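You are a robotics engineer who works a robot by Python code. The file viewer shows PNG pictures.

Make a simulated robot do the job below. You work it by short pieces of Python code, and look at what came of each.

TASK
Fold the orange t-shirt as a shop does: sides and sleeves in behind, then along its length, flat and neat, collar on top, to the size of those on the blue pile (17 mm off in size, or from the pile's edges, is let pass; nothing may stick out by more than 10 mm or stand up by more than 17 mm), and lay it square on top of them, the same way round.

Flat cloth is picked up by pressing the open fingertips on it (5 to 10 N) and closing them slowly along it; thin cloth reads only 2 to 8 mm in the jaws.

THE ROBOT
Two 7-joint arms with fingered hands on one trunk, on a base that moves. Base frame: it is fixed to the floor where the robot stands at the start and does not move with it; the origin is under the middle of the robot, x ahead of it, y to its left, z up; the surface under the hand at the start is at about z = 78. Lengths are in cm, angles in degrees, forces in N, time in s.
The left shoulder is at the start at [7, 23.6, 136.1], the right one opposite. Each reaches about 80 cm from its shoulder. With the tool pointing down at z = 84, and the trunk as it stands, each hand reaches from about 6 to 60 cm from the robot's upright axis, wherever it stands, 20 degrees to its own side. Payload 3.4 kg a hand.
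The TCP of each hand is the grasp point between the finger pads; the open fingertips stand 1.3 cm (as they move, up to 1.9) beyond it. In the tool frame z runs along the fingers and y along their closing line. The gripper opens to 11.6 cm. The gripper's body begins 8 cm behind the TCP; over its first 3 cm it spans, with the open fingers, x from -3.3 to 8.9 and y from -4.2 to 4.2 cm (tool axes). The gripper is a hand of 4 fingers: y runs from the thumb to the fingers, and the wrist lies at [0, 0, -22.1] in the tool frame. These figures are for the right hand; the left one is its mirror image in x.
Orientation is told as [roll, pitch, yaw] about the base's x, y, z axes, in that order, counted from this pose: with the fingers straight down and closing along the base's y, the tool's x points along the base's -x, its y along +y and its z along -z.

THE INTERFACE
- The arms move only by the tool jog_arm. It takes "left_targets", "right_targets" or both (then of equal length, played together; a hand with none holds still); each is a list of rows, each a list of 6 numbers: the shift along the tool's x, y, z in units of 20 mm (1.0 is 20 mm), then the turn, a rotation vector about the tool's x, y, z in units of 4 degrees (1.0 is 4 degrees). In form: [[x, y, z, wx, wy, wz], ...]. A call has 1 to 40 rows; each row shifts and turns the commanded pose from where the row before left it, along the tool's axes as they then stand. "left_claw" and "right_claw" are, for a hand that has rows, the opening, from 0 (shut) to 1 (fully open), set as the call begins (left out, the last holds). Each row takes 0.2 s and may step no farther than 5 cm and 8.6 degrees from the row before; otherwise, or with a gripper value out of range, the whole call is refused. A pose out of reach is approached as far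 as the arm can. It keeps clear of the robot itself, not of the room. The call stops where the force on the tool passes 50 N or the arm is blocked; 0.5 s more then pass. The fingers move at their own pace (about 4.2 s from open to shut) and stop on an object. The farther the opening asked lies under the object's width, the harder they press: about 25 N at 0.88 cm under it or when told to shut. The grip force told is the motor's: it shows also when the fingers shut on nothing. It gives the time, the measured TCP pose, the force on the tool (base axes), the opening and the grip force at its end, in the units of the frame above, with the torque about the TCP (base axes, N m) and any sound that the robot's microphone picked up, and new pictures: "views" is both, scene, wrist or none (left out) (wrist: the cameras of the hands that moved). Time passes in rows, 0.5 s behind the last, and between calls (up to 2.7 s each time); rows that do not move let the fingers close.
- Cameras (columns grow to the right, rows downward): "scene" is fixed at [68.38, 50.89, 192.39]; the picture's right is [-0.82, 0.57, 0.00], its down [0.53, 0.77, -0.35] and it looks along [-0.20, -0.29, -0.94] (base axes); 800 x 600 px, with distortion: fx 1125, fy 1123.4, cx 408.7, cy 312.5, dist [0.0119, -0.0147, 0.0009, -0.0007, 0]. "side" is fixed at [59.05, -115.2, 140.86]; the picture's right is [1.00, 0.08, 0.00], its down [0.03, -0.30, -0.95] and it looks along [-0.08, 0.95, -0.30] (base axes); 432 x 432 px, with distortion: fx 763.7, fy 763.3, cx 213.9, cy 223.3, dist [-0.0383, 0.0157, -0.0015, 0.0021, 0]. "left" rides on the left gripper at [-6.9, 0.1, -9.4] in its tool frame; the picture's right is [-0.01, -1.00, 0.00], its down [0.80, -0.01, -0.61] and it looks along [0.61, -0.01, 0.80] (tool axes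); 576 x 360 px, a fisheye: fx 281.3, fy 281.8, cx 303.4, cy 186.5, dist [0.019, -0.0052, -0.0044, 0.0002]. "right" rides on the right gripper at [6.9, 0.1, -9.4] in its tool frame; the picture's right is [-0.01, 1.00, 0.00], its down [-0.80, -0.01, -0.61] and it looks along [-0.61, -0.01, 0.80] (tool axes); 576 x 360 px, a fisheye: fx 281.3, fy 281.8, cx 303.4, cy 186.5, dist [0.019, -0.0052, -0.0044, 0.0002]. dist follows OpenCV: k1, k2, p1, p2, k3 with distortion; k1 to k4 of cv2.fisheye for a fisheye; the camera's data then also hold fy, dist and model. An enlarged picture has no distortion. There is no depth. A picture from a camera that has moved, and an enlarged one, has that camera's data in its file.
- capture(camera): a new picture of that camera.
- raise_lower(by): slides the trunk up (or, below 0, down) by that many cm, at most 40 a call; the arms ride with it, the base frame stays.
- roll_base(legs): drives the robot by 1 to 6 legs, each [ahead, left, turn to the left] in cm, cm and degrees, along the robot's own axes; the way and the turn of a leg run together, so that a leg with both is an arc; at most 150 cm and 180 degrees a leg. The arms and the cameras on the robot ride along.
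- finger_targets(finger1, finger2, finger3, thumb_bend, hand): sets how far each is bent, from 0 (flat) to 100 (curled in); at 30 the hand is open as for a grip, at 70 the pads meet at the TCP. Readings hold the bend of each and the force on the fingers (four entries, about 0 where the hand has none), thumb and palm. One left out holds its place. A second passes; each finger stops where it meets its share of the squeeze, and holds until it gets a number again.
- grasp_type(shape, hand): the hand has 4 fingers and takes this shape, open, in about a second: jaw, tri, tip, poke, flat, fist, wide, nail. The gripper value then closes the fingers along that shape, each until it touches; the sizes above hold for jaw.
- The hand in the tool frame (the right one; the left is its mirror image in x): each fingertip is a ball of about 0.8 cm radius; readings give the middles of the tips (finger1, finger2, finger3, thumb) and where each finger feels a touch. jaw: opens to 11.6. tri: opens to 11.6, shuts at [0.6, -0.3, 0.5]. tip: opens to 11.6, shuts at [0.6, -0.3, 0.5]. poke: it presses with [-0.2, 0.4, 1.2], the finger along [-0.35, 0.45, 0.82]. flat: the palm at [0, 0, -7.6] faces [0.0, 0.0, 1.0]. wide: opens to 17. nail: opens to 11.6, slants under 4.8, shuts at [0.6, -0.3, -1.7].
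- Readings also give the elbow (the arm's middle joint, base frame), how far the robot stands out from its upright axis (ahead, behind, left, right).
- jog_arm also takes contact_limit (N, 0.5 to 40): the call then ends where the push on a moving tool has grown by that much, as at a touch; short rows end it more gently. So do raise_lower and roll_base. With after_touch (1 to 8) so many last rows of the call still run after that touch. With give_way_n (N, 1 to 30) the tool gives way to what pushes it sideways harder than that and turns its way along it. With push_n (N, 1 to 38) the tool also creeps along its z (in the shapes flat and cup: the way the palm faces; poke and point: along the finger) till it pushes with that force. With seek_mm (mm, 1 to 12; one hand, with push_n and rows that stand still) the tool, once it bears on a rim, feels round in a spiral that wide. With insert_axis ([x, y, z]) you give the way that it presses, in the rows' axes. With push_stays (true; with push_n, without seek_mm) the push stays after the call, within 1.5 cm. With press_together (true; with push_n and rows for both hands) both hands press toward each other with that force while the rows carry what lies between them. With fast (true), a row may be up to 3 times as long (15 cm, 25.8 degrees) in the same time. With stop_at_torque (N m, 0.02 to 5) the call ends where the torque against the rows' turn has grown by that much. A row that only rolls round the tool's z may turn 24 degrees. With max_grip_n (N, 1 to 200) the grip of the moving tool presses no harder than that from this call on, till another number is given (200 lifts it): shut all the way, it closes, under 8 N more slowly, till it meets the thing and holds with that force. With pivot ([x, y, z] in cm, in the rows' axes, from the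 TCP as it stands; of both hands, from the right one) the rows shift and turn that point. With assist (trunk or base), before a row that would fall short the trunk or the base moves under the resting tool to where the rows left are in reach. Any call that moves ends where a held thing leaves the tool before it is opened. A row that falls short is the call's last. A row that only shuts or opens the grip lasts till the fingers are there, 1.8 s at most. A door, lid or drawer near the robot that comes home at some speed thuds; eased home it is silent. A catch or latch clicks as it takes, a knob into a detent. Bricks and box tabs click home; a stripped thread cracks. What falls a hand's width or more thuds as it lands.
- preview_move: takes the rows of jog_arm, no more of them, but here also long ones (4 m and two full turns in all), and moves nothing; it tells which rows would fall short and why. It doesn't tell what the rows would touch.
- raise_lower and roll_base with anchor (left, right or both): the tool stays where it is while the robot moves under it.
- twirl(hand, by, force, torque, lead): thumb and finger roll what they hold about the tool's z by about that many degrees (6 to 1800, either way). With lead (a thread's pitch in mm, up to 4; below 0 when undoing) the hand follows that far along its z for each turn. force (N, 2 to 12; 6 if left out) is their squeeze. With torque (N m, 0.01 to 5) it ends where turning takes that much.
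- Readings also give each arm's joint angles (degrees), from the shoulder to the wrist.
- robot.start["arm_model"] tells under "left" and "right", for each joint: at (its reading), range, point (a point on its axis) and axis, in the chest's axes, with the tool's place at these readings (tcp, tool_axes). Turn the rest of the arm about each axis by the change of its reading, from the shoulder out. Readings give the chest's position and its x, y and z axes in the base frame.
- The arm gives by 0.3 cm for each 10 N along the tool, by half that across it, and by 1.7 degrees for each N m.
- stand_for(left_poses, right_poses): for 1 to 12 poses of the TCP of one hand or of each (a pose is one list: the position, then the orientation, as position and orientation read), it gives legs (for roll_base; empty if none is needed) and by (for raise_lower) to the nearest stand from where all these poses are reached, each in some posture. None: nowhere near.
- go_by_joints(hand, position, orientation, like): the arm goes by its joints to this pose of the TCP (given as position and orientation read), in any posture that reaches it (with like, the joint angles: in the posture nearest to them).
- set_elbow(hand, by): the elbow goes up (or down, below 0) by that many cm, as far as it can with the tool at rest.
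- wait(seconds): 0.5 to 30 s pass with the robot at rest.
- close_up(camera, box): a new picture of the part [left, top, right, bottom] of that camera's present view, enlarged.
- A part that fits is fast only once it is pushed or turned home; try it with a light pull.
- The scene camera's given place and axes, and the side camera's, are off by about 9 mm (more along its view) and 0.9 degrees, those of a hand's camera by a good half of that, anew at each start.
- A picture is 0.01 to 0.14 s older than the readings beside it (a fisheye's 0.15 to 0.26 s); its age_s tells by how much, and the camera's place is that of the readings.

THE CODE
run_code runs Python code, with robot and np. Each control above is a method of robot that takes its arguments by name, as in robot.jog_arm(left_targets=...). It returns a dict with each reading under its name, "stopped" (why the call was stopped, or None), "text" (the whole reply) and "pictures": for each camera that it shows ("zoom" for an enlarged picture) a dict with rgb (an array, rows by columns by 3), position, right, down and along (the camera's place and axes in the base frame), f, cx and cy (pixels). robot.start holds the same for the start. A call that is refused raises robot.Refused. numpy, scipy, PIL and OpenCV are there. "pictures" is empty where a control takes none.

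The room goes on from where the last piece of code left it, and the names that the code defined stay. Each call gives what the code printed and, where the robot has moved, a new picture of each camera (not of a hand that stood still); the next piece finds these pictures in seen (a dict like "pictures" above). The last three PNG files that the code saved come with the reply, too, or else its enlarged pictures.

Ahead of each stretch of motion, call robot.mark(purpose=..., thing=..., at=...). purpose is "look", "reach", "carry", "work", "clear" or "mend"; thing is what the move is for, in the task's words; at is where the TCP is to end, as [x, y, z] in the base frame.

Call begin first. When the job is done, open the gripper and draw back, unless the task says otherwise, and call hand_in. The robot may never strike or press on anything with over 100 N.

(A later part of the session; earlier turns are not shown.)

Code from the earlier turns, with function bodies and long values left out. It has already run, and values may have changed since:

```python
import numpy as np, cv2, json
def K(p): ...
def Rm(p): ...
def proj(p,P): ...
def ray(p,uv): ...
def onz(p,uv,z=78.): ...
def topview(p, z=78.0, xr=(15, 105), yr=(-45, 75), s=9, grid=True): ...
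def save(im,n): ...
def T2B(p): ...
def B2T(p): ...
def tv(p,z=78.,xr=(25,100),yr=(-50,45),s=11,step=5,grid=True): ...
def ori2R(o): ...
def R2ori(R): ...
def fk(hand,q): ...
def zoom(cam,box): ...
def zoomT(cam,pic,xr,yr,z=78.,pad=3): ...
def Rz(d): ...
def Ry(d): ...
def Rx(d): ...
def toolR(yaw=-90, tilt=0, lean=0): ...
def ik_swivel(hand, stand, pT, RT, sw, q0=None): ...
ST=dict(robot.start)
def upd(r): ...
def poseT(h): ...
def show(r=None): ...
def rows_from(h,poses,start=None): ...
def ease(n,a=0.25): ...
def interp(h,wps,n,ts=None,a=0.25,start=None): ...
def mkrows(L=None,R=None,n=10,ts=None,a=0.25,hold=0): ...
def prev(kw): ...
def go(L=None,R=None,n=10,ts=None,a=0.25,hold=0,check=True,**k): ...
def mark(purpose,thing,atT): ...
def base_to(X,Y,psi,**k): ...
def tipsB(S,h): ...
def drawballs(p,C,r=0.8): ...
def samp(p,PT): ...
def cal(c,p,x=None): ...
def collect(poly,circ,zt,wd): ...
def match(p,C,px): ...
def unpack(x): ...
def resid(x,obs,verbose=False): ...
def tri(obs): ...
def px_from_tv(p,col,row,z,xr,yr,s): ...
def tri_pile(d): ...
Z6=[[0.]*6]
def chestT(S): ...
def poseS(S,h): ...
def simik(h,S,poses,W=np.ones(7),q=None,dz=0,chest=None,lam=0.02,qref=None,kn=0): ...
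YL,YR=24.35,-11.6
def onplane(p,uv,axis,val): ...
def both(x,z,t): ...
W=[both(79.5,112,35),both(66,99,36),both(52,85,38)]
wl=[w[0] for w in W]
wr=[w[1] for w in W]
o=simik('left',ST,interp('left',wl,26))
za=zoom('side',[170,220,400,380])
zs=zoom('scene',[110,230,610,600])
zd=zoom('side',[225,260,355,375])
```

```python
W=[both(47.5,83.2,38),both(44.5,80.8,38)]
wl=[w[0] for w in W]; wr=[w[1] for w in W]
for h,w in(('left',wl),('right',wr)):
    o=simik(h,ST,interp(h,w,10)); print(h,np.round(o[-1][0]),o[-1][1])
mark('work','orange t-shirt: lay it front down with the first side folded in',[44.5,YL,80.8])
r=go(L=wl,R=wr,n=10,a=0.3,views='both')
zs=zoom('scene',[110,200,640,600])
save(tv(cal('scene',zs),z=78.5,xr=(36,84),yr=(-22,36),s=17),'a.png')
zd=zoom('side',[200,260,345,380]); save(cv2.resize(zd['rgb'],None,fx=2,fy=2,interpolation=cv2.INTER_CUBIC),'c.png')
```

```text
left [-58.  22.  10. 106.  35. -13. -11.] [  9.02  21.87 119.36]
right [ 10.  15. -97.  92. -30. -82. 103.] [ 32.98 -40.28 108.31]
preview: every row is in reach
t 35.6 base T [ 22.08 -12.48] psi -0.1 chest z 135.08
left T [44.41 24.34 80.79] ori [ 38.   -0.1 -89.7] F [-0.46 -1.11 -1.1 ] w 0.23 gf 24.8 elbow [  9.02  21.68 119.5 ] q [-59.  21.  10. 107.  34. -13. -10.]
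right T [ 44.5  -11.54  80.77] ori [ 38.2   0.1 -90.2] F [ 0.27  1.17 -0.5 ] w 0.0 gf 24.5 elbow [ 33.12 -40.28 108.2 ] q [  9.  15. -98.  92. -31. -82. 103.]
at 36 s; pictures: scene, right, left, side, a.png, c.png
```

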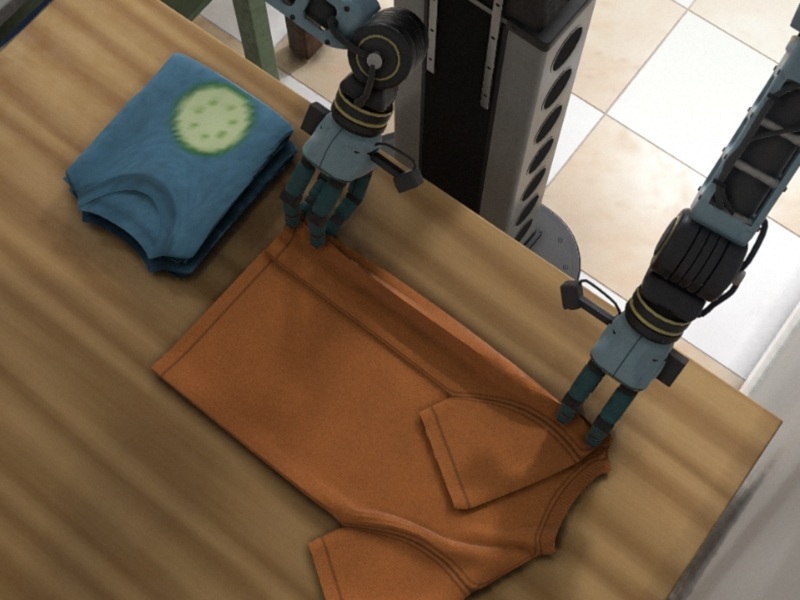

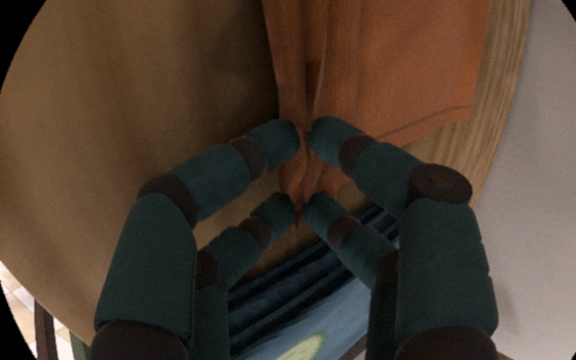

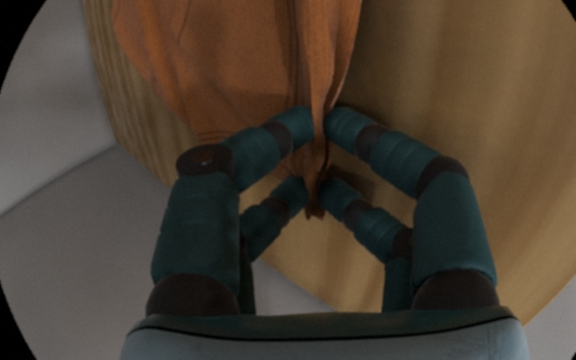

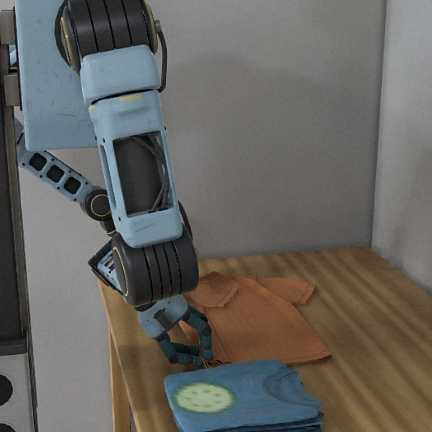

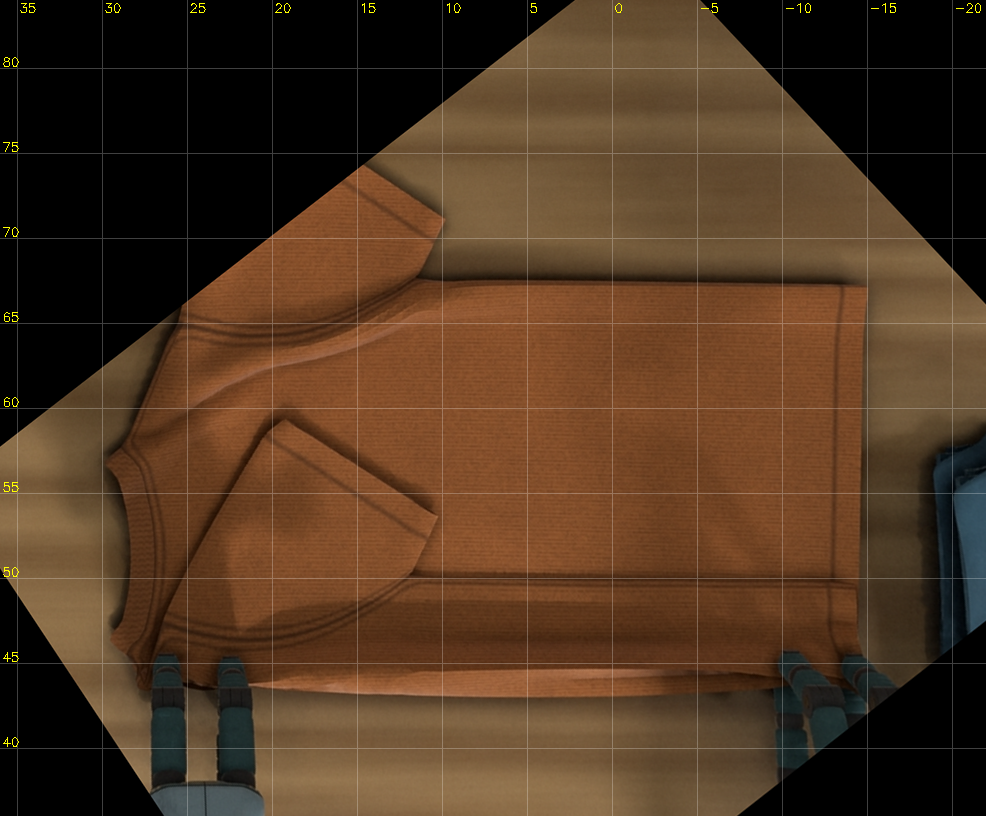

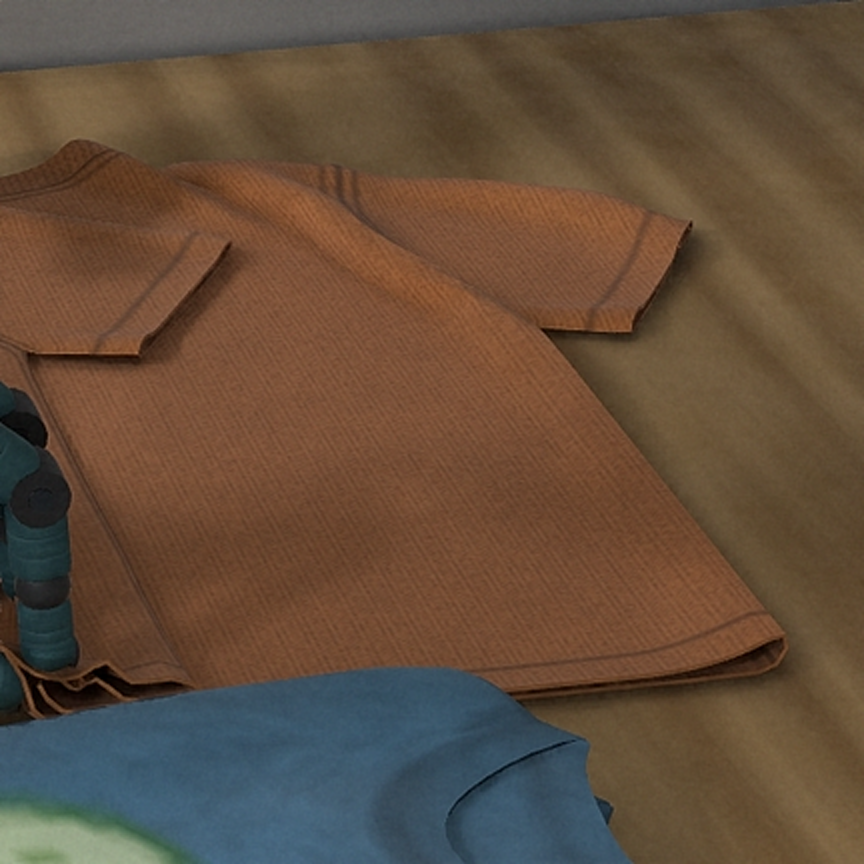

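```python
mark('clear','orange t-shirt, first side fold',[45,YL,89])
W=[both(44.3,81.0,38),both(41.6,82.0,36),both(41.5,85,30),both(45,90,20)]
wl=[w[0] for w in W]; wr=[w[1] for w in W]; ts=[4,8,11,15]
for h,w in(('left',wl),('right',wr)):
    o=simik(h,ST,interp(h,w,15,ts,0.1)); print(h,np.round(o[-1][0]),o[-1][1],min(k[0][0] for k in o),max(k[2] for k in o))
r=go(L=wl,R=wr,n=16,ts=ts,a=0.1,left_claw=0.3,right_claw=0.3,views='both')
zs=zoom('scene',[110,200,640,600])
save(tv(cal('scene',zs),z=78.5,xr=(36,84),yr=(-22,36),s=17),'a.png')
zd=zoom('side',[180,255,345,380]); save(cv2.resize(zd['rgb'],None,fx=2,fy=2,interpolation=cv2.INTER_CUBIC),'c.png')
```

```text
left [-60.  22.  22. 132.  31. -56.  -0.] [  8.54  22.65 120.43] -66.0 0.9610045699832129
right [ 13.  18. -85. 116.  -5. -97.  84.] [ 35.02 -41.92 108.99] 7.607938008108921 4.5968194093299736e-14
preview: every row is in reach
t 40.7 base T [ 22.08 -12.48] psi -0.1 chest z 135.09
left T [45.03 24.35 90.04] ori [ 20.1  -0.2 -90.3] F [-0.34 -0.42 -0.7 ] w 3.54 gf 0.0 elbow [  8.45  19.24 118.9 ] q [-58.  15.  24. 132.  32. -60.  -9.]
right T [ 45.02 -11.59  90.05] ori [ 20.1   0.2 -89.8] F [-0.14  0.88 -0.4 ] w 3.39 gf 0.0 elbow [ 35.17 -42.08 109.  ] q [ 13.  19. -85. 117.  -6. -97.  84.]
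at 41 s; pictures: scene, right, left, side, a.png, c.png
```

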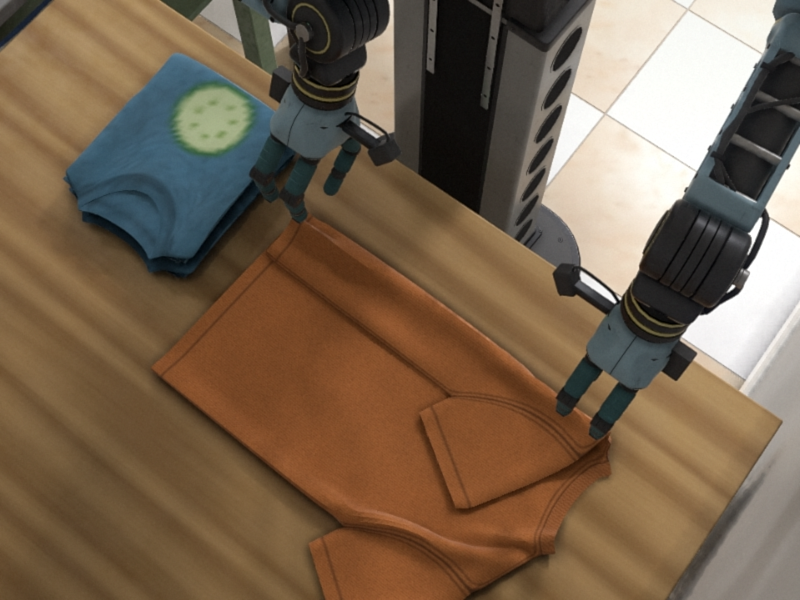

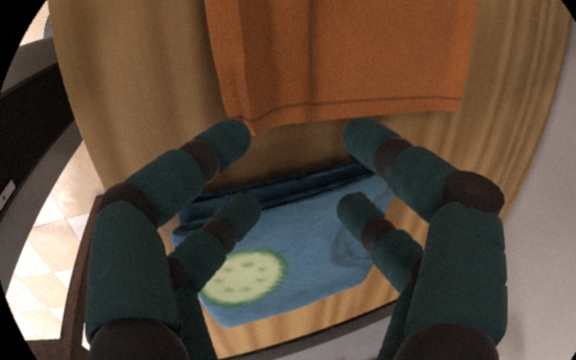

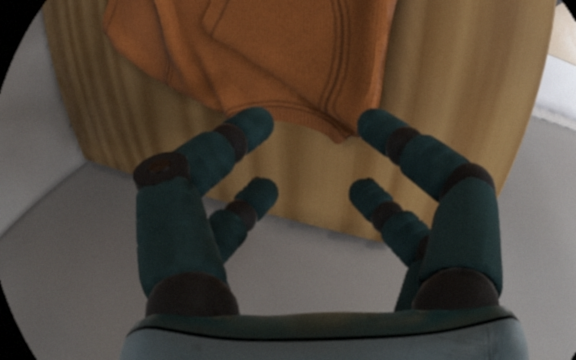

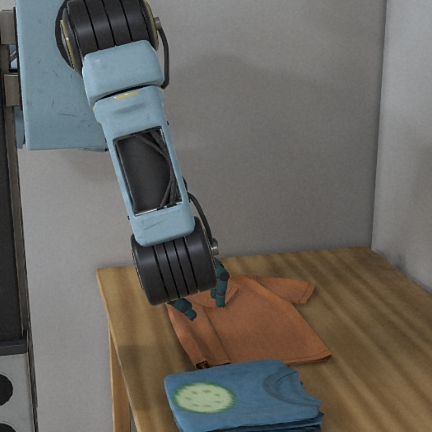

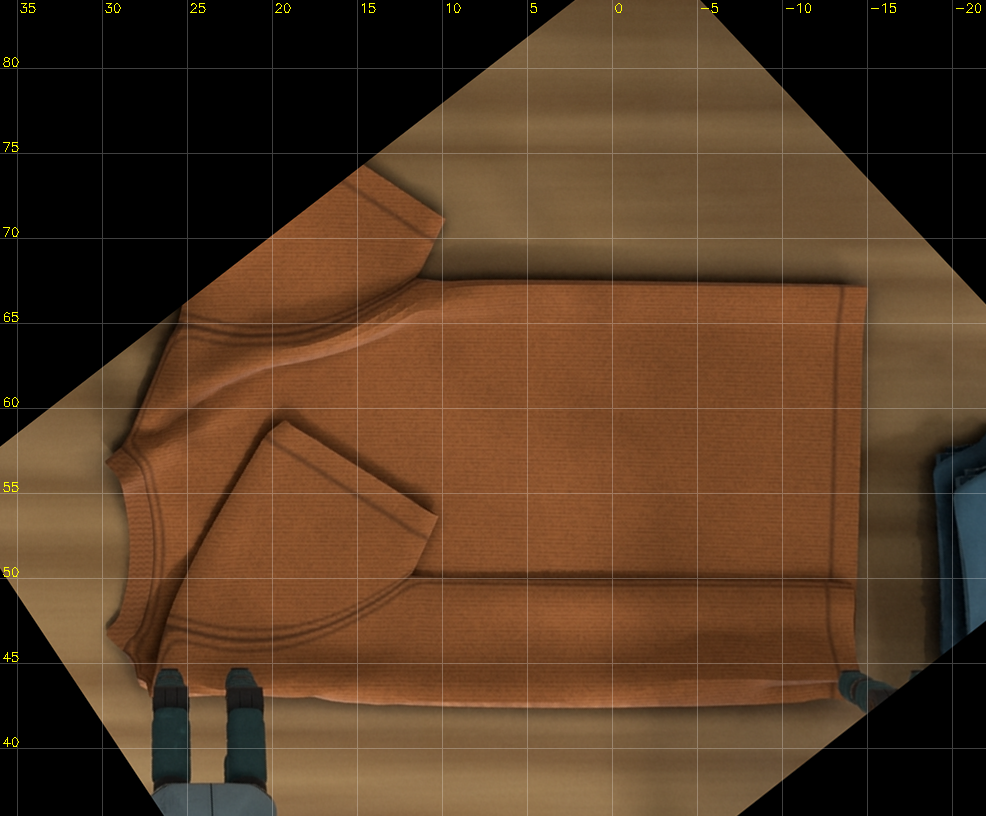

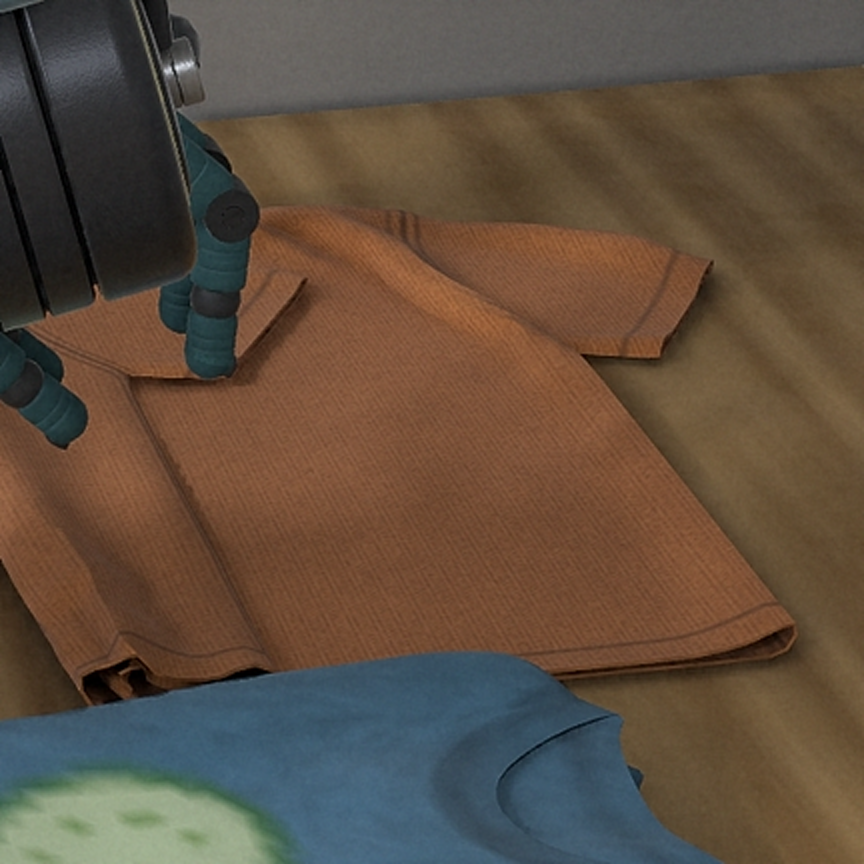

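```python
def toolY(psi,tilt=0,lean=0): return Rz(psi)@toolR(-90,tilt,lean)
wl=[([60,19,89],toolY(-20,5)),([72.6,15.3,84],toolY(-33.4))]; wr=[([56,-11.7,89],toolY(0,5)),([65.5,-11.8,84],toolY(0))]
for h,w in(('left',wl),('right',wr)):
    o=simik(h,ST,interp(h,w,14,[1,2])); print(h,np.round(o[-1][0]),o[-1][1],max(k[1][1] for k in o),max(k[2] for k in o))
mark('reach','orange t-shirt, far cuff and far hem corner',[72.6,15.3,79.5])
r=go(L=wl,R=wr,n=14,ts=[1,2],left_claw=0.24,right_claw=0.24,views='both')
PL=r['pictures']
save(np.hstack([tv(cal('left',zoom('left',[120,0,500,260])),z=78.4,xr=(62,82),yr=(6,26),s=28,step=2),tv(cal('right',zoom('right',[120,0,500,260])),z=78.4,xr=(55,75),yr=(-22,-2),s=28,step=2)]),'a.png')
```

```text
left [ 26.  18. -21.  61.  25. -82. -25.] [ 43.01  18.56 112.76] 24.512779356657887 4.2036275140586214e-14
right [ 35.   0. -61.  61.  31. -81.  50.] [ 45.55 -33.64 113.47] -33.63769758980068 3.6320586100825535e-14
preview: every row is in reach
t 44.1 base T [ 22.08 -12.48] psi -0.1 chest z 135.04
left T [72.67 15.39 83.94] ori [  -0.2    0.1 -123. ] F [-0.47 -0.16 -0.6 ] w 2.78 gf 0.0 elbow [ 42.8   18.99 112.5 ] q [ 25.  18. -21.  63.  25. -83. -24.]
right T [ 65.51 -11.89  83.84] ori [ -0.2  -0.1 -90. ] F [-0.39  0.75 -0.3 ] w 2.75 gf 0.1 elbow [ 45.5  -34.05 113.1 ] q [ 34.   1. -61.  63.  30. -82.  51.]
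at 44 s; pictures: scene, right, left, side, a.png
```

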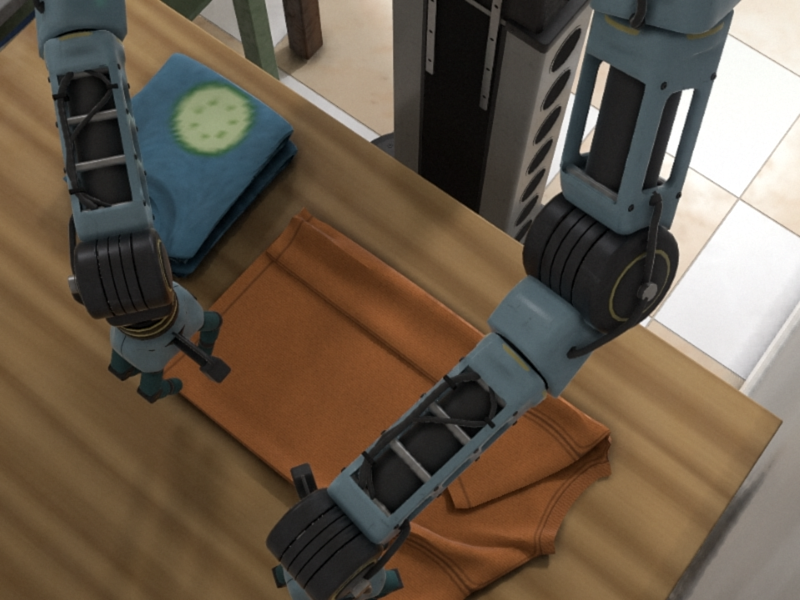

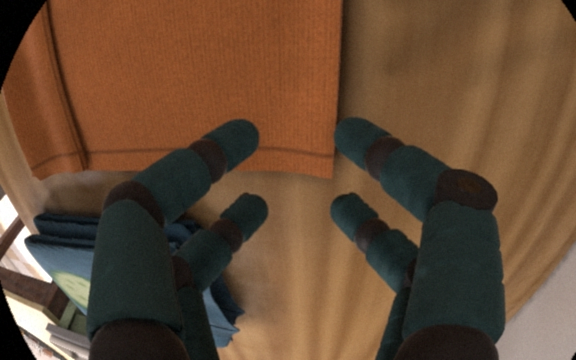

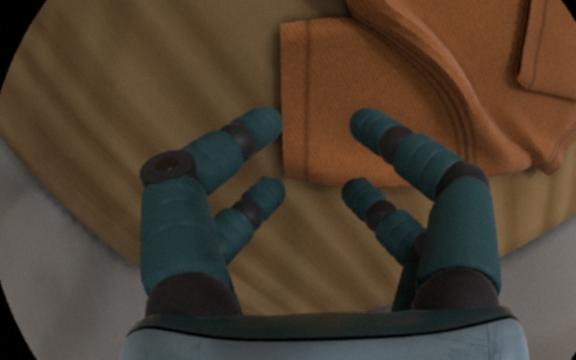

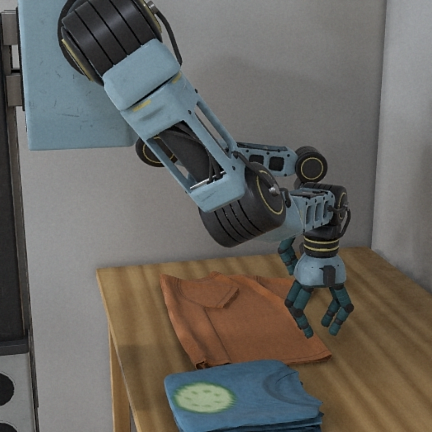

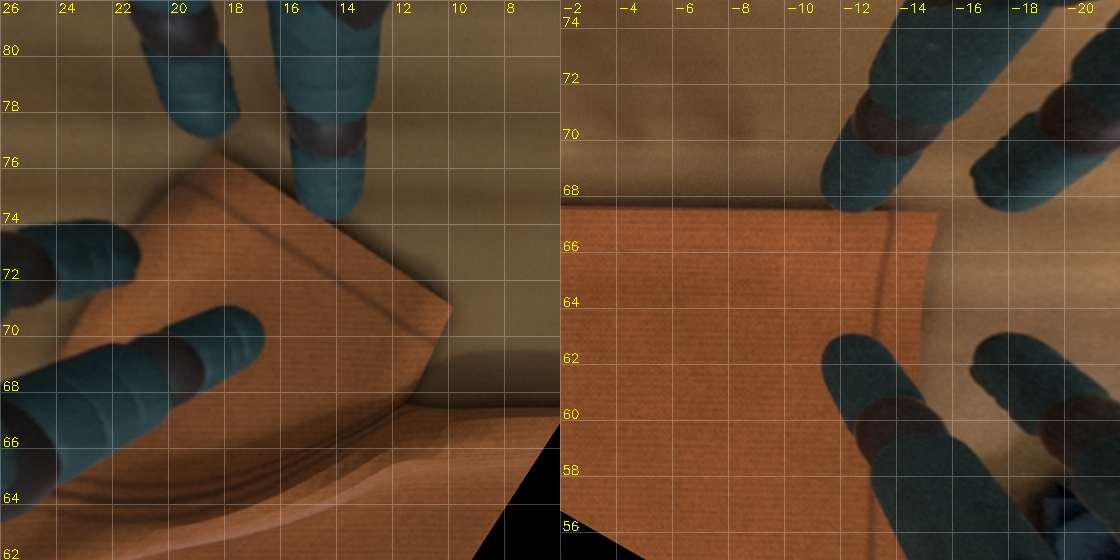

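```python
r=go(L=[([72.2,15.2,79.9],toolY(-33))],R=[([65.55,-11.85,79.9],toolY(0))],n=5)
r=upd(robot.jog_arm(left_targets=Z6*4,right_targets=Z6*4,push_n=7)); show(r)
r=upd(robot.jog_arm(left_targets=Z6*6,right_targets=Z6*6,left_claw=0,right_claw=0,push_n=7,views='both')); show(r)
za=zoom('side',[280,310,350,375]); zb=zoom('right',[190,70,430,270]); zc=zoom('left',[190,60,440,260])
```

```text
preview: every row is in reach
t 46.3 base T [ 22.08 -12.48] psi -0.1 chest z 135.04
left T [72.28 15.22 79.85] ori [  -0.1    0.1 -123. ] F [-0.42  0.34  0.3 ] w 2.78 gf 0.2 elbow [ 43.42  17.63 112.5 ] q [ 27.  16. -22.  53.  24. -75. -25.]
right T [ 65.51 -11.84  79.9 ] ori [ -0.2  -0.1 -90. ] F [ 0.37  0.51 -0.6 ] w 2.75 gf 0.0 elbow [ 45.28 -32.1  113.2 ] q [ 34.  -3. -61.  51.  29. -74.  48.]
t 47.4 base T [ 22.08 -12.48] psi -0.1 chest z 135.07
left T [72.26 15.21 79.44] ori [  -0.2    0.2 -123. ] F [-0.77  0.88  8.2 ] w 2.81 gf 0.0 elbow [ 43.86  17.39 112.7 ] q [ 28.  15. -22.  50.  24. -74. -26.]
right T [ 65.42 -11.84  79.48] ori [ -0.3  -0.1 -90.1] F [-1.04 -0.3   6.6 ] w 2.78 gf 0.2 elbow [ 45.34 -31.58 113.4 ] q [ 34.  -4. -61.  48.  29. -72.  47.]
t 50.4 base T [ 22.08 -12.48] psi -0.1 chest z 135.05
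left T [72.27 15.16 79.48] ori [   0.2   -0.1 -123.1] F [-0.31 -0.32  6.  ] w 0.29 gf 24.5 elbow [ 43.77  17.42 112.6 ] q [ 27.  15. -22.  51.  24. -74. -26.]
right T [ 65.48 -11.81  79.55] ori [ -0.2  -0.1 -90.1] F [-0.79 -0.17  8.1 ] w 0.12 gf 24.9 elbow [ 45.34 -31.58 113.4 ] q [ 34.  -4. -61.  49.  29. -72.  47.]
at 50 s; pictures: scene, right, left, side, 081_zoom.png, 082_zoom.png, 083_zoom.png
```

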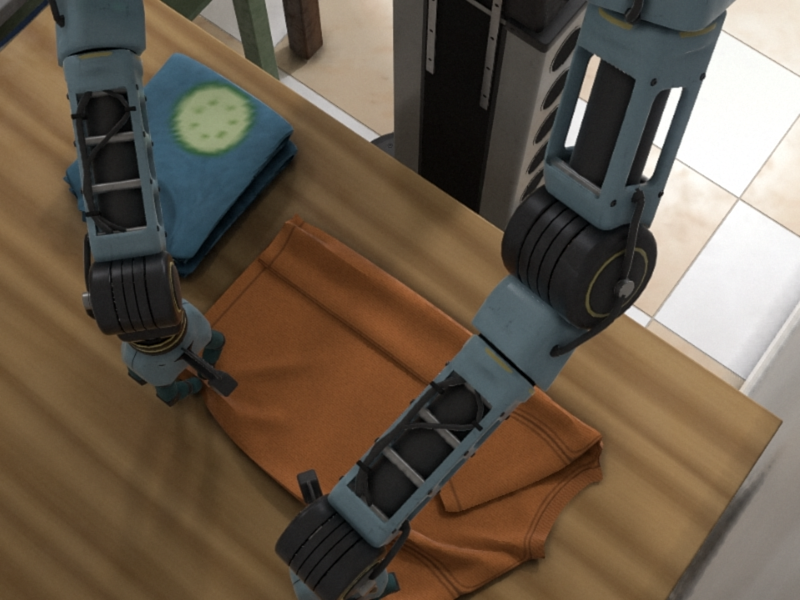

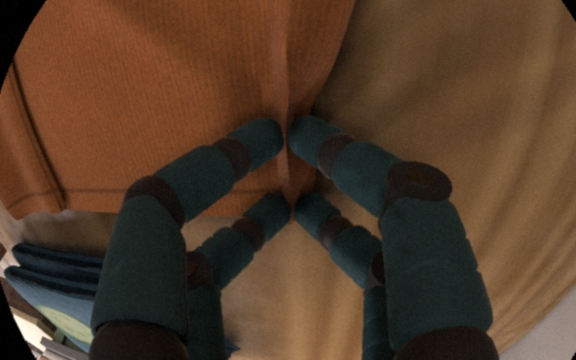

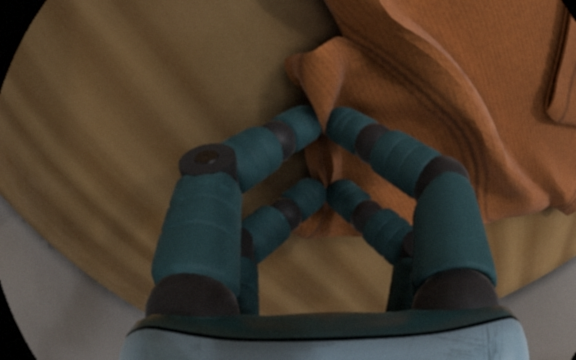

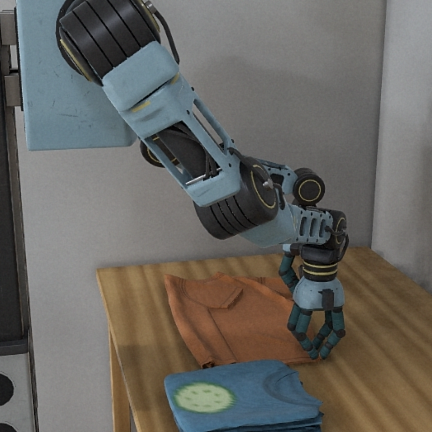

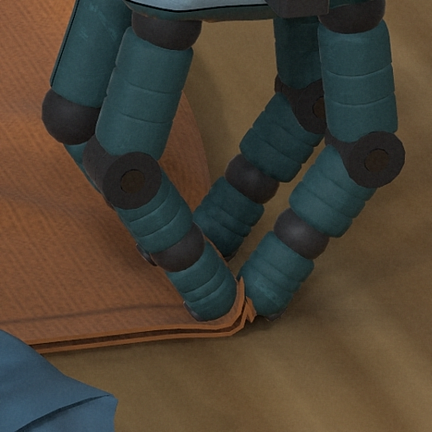

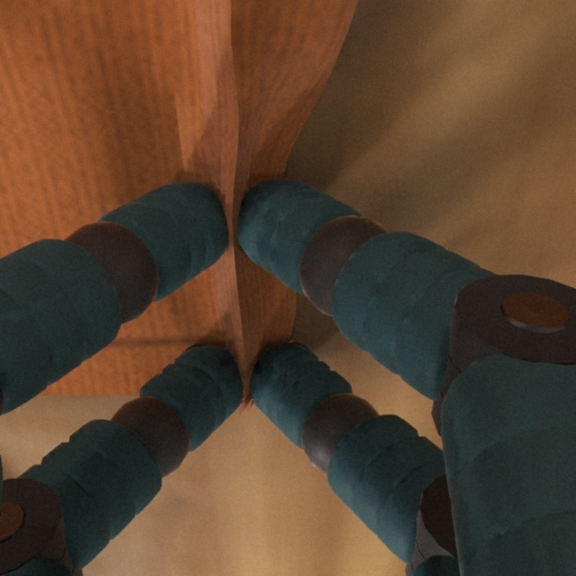

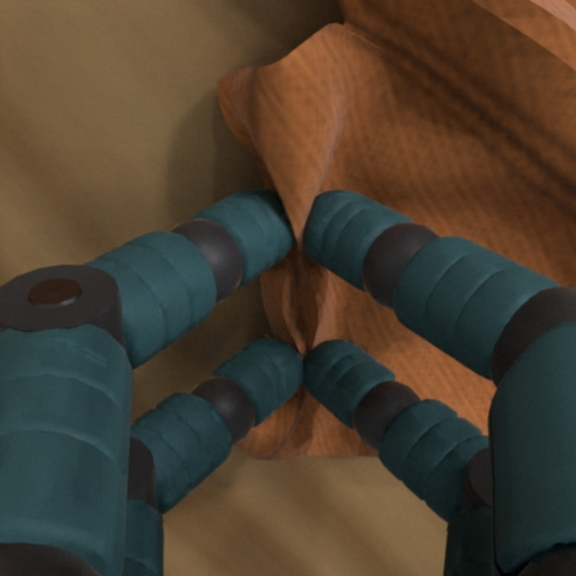

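```python
zs=zoom('scene',[110,200,640,600])
save(tv(cal('scene',zs),z=78.5,xr=(38,78),yr=(-20,34),s=19,step=2),'a.png')
```

```text
at 50 s; pictures: a.png
```

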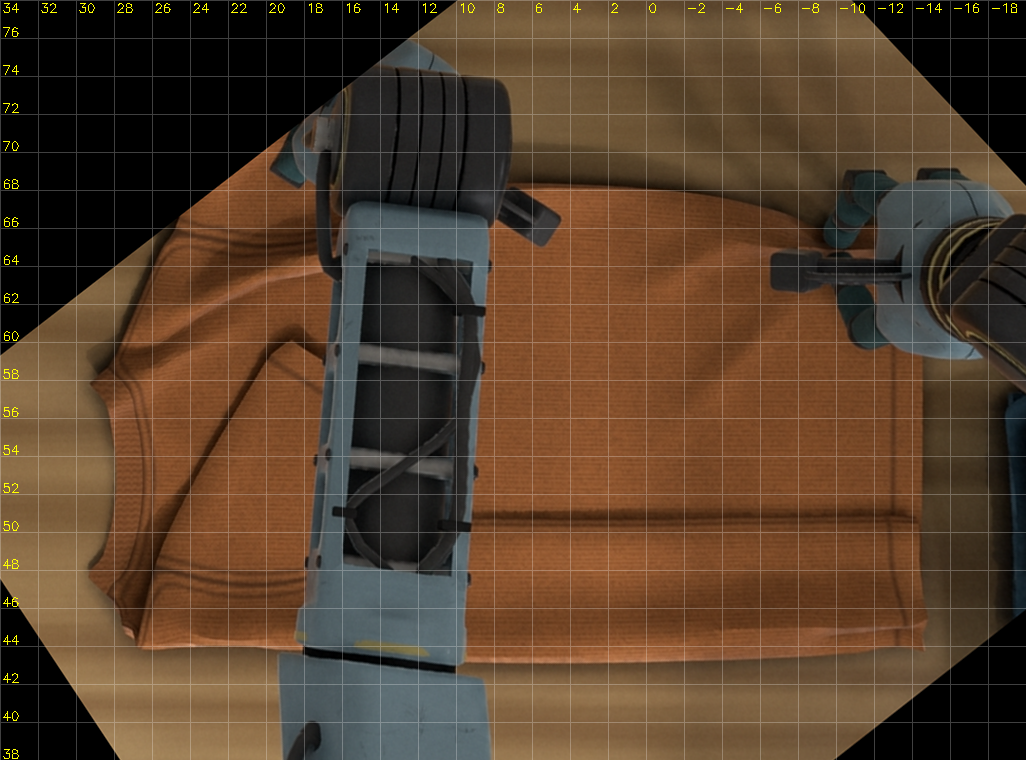

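```python
wl=[([67.6,15.1,85.3],toolY(-18,5,8)),([61.4,15.0,89.8],toolY(0,12,15)),([55.6,15.0,86.4],toolY(18,22,9)),([52.2,14.9,82.0],toolY(33,30))]
wr=[([63.7,-11.9,81.9],toolY(0,5)),([61.4,-12.0,83.4],toolY(0,12)),([59.5,-12.0,82.8],toolY(0,22)),([58.4,-12.0,81.4],toolY(0,30))]
ts=[1,2,3,4]
for h,w in(('left',wl),('right',wr)):
    o=simik(h,ST,interp(h,w,22,ts)); print(h,np.round(o[-1][0]),o[-1][1],max(k[1][1] for k in o),max(k[2] for k in o))
mark('work','orange t-shirt: fold the second side and sleeve in',[51.7,14.9,81.4])
r=go(L=wl,R=wr,n=22,ts=ts,a=0.2,views='both')
zs=zoom('scene',[150,180,640,600])
save(tv(cal('scene',zs),z=78.7,xr=(38,72),yr=(-20,34),s=19,step=2),'a.png')
zd=zoom('side',[160,255,320,385]); save(cv2.resize(zd['rgb'],None,fx=2,fy=2,interpolation=cv2.INTER_CUBIC),'c.png')
```

```text
left [-36.  12. -11. 113. -23. -57.  60.] [ 15.35  16.46 111.77] 20.833478917493547 5.136098584586421e-14
right [ 17.  13. -77.  87. -10. -71.  80.] [ 37.45 -39.52 109.16] -31.33980506096772 3.7567558654335877e-14
preview: every row is in reach
t 55.3 base T [ 22.08 -12.48] psi -0.1 chest z 135.11
left T [52.14 14.99 81.74] ori [ 30.1   0.1 -57.1] F [-0.08 -0.92 -0.1 ] w 0.26 gf 25.2 elbow [ 15.29  16.33 111.9 ] q [-37.  12. -11. 113. -24. -56.  60.]
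right T [ 58.4  -12.1   81.05] ori [ 30.1   0.  -90. ] F [ 0.3   0.95 -0.2 ] w 0.17 gf 24.7 elbow [ 37.32 -39.62 109.1 ] q [ 16.  13. -77.  87. -11. -71.  80.]
at 55 s; pictures: scene, right, left, side, a.png, c.png
```

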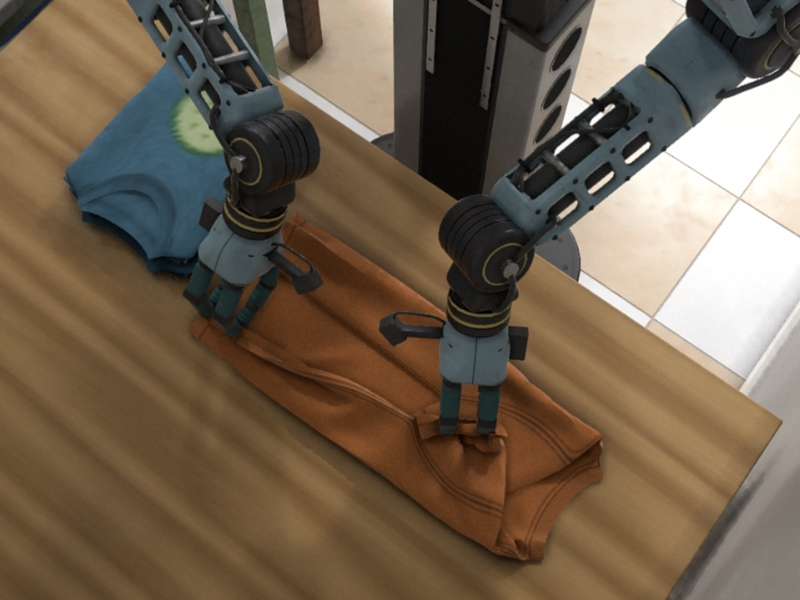

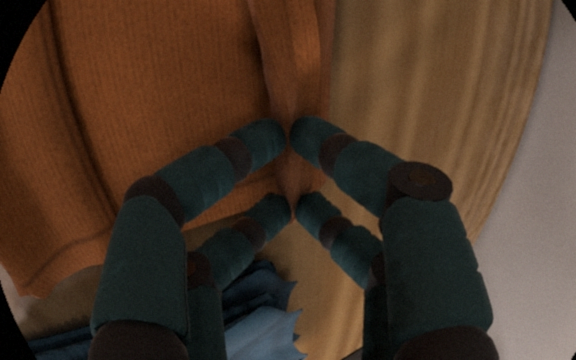

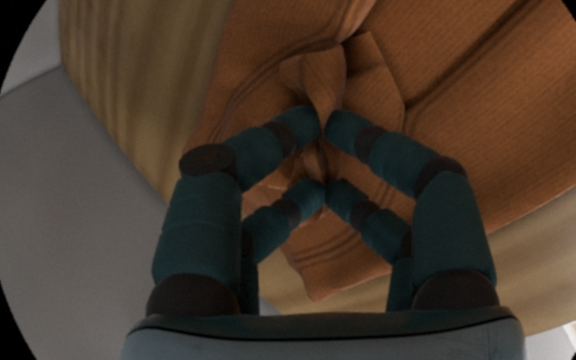

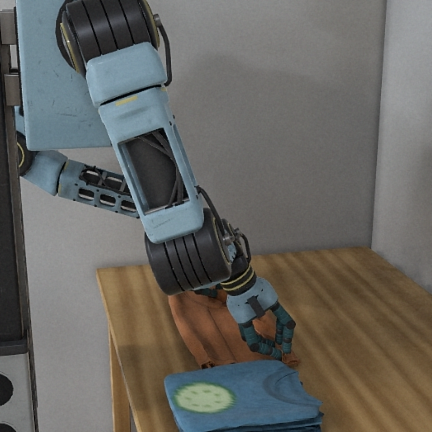

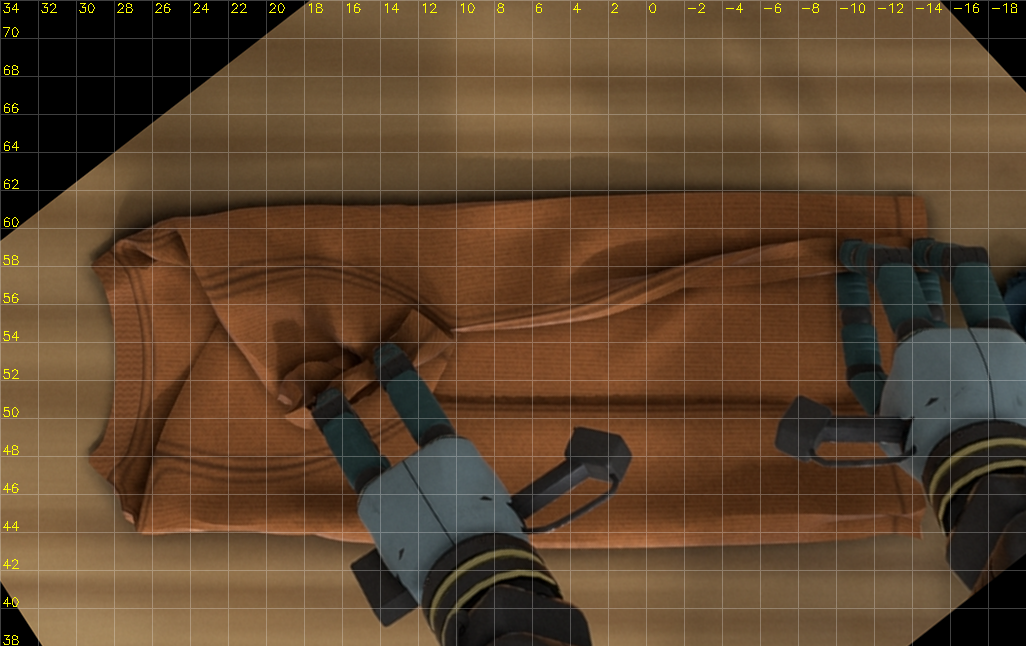

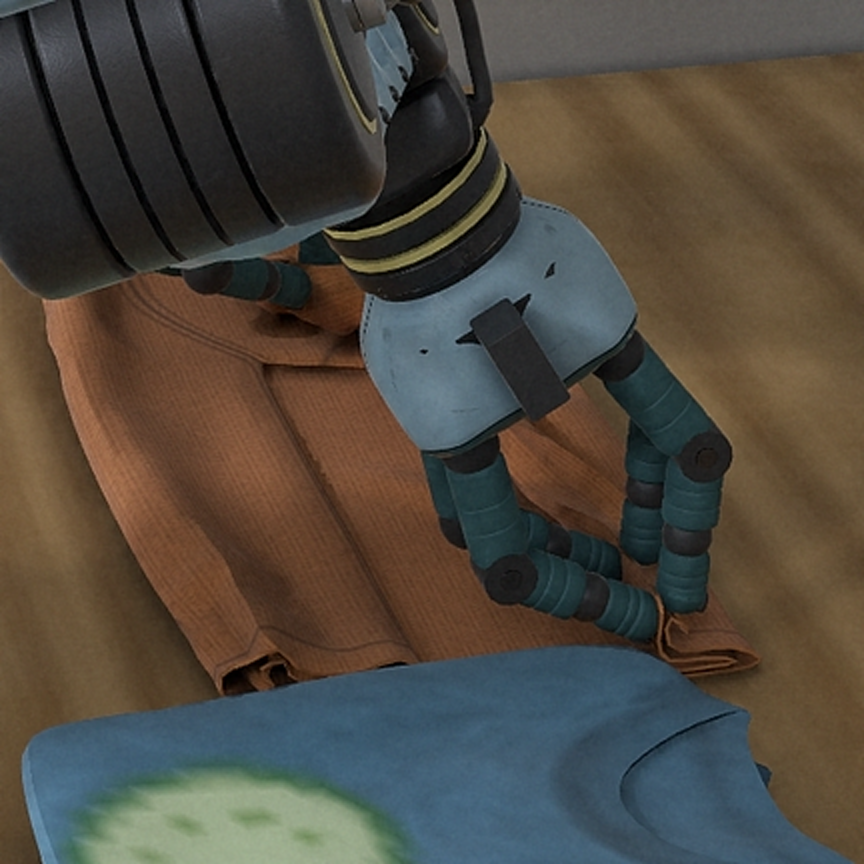

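```python
za=zoom('scene',[390,380,620,575]); zb=zoom('scene',[180,270,420,450]); zc=zoom('left',[190,20,440,320])
```

```text
at 55 s; pictures: 091_zoom.png, 092_zoom.png, 093_zoom.png
```

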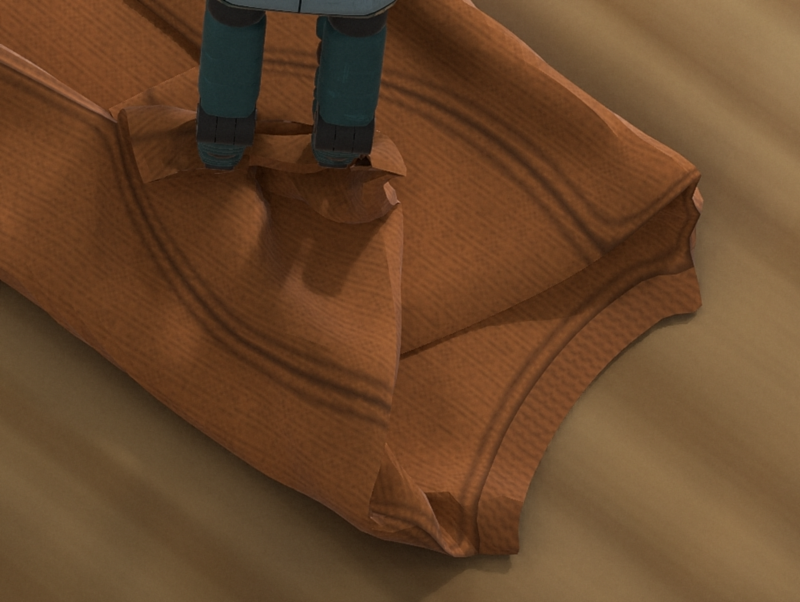

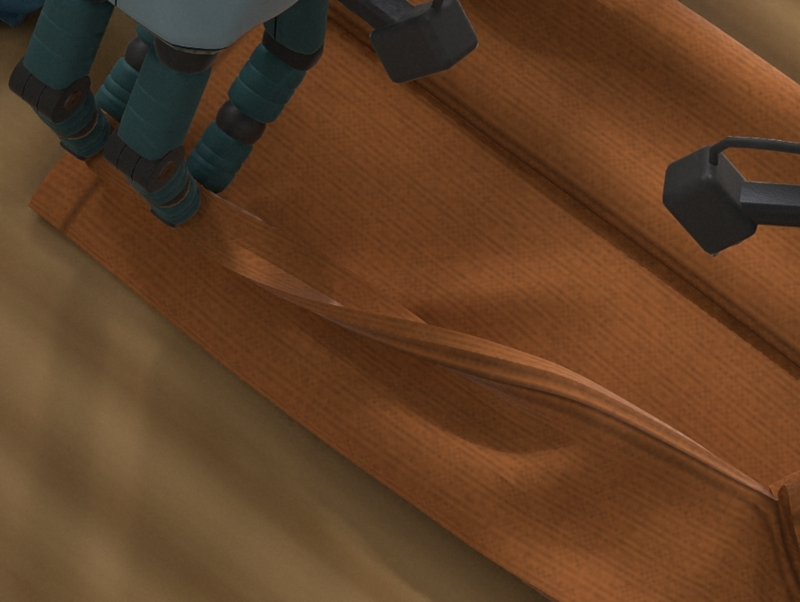

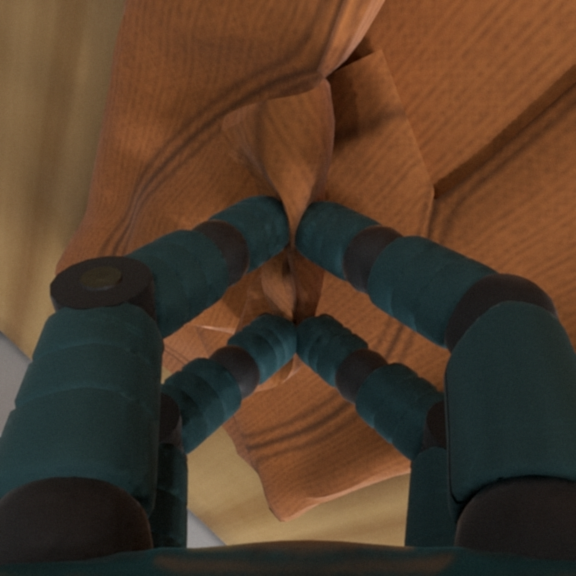

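```python
wl=[([55.5,16.2,85.6],toolY(18,22,8)),([55.0,16.8,84.6],toolY(20,26,5)),([52.9,16.6,81.8],toolY(26,30))]
r=go(L=wl,n=12,ts=[2,3,5],a=0.2,views='both')
zs=zoom('scene',[150,180,640,600])
save(tv(cal('scene',zs),z=78.7,xr=(38,72),yr=(-20,34),s=19,step=2),'a.png')
za=zoom('scene',[390,380,620,575]); save(za['rgb'],'b.png')
```

```text
preview: every row is in reach
t 58.2 base T [ 22.08 -12.48] psi -0.1 chest z 135.09
left T [52.88 16.57 81.77] ori [ 30.1   0.1 -64. ] F [ 0.14 -1.2  -0.3 ] w 0.26 gf 25.0 elbow [ 15.48  18.57 112.4 ] q [-37.  16.  -9. 113. -17. -52.  52.]
right T [ 58.4  -12.08  81.06] ori [ 30.1   0.  -90. ] F [ 0.33  1.36 -0.2 ] w 0.17 gf 25.1 elbow [ 37.32 -39.62 109.1 ] q [ 16.  13. -77.  87. -11. -71.  80.]
at 58 s; pictures: scene, left, side, a.png, b.png
```

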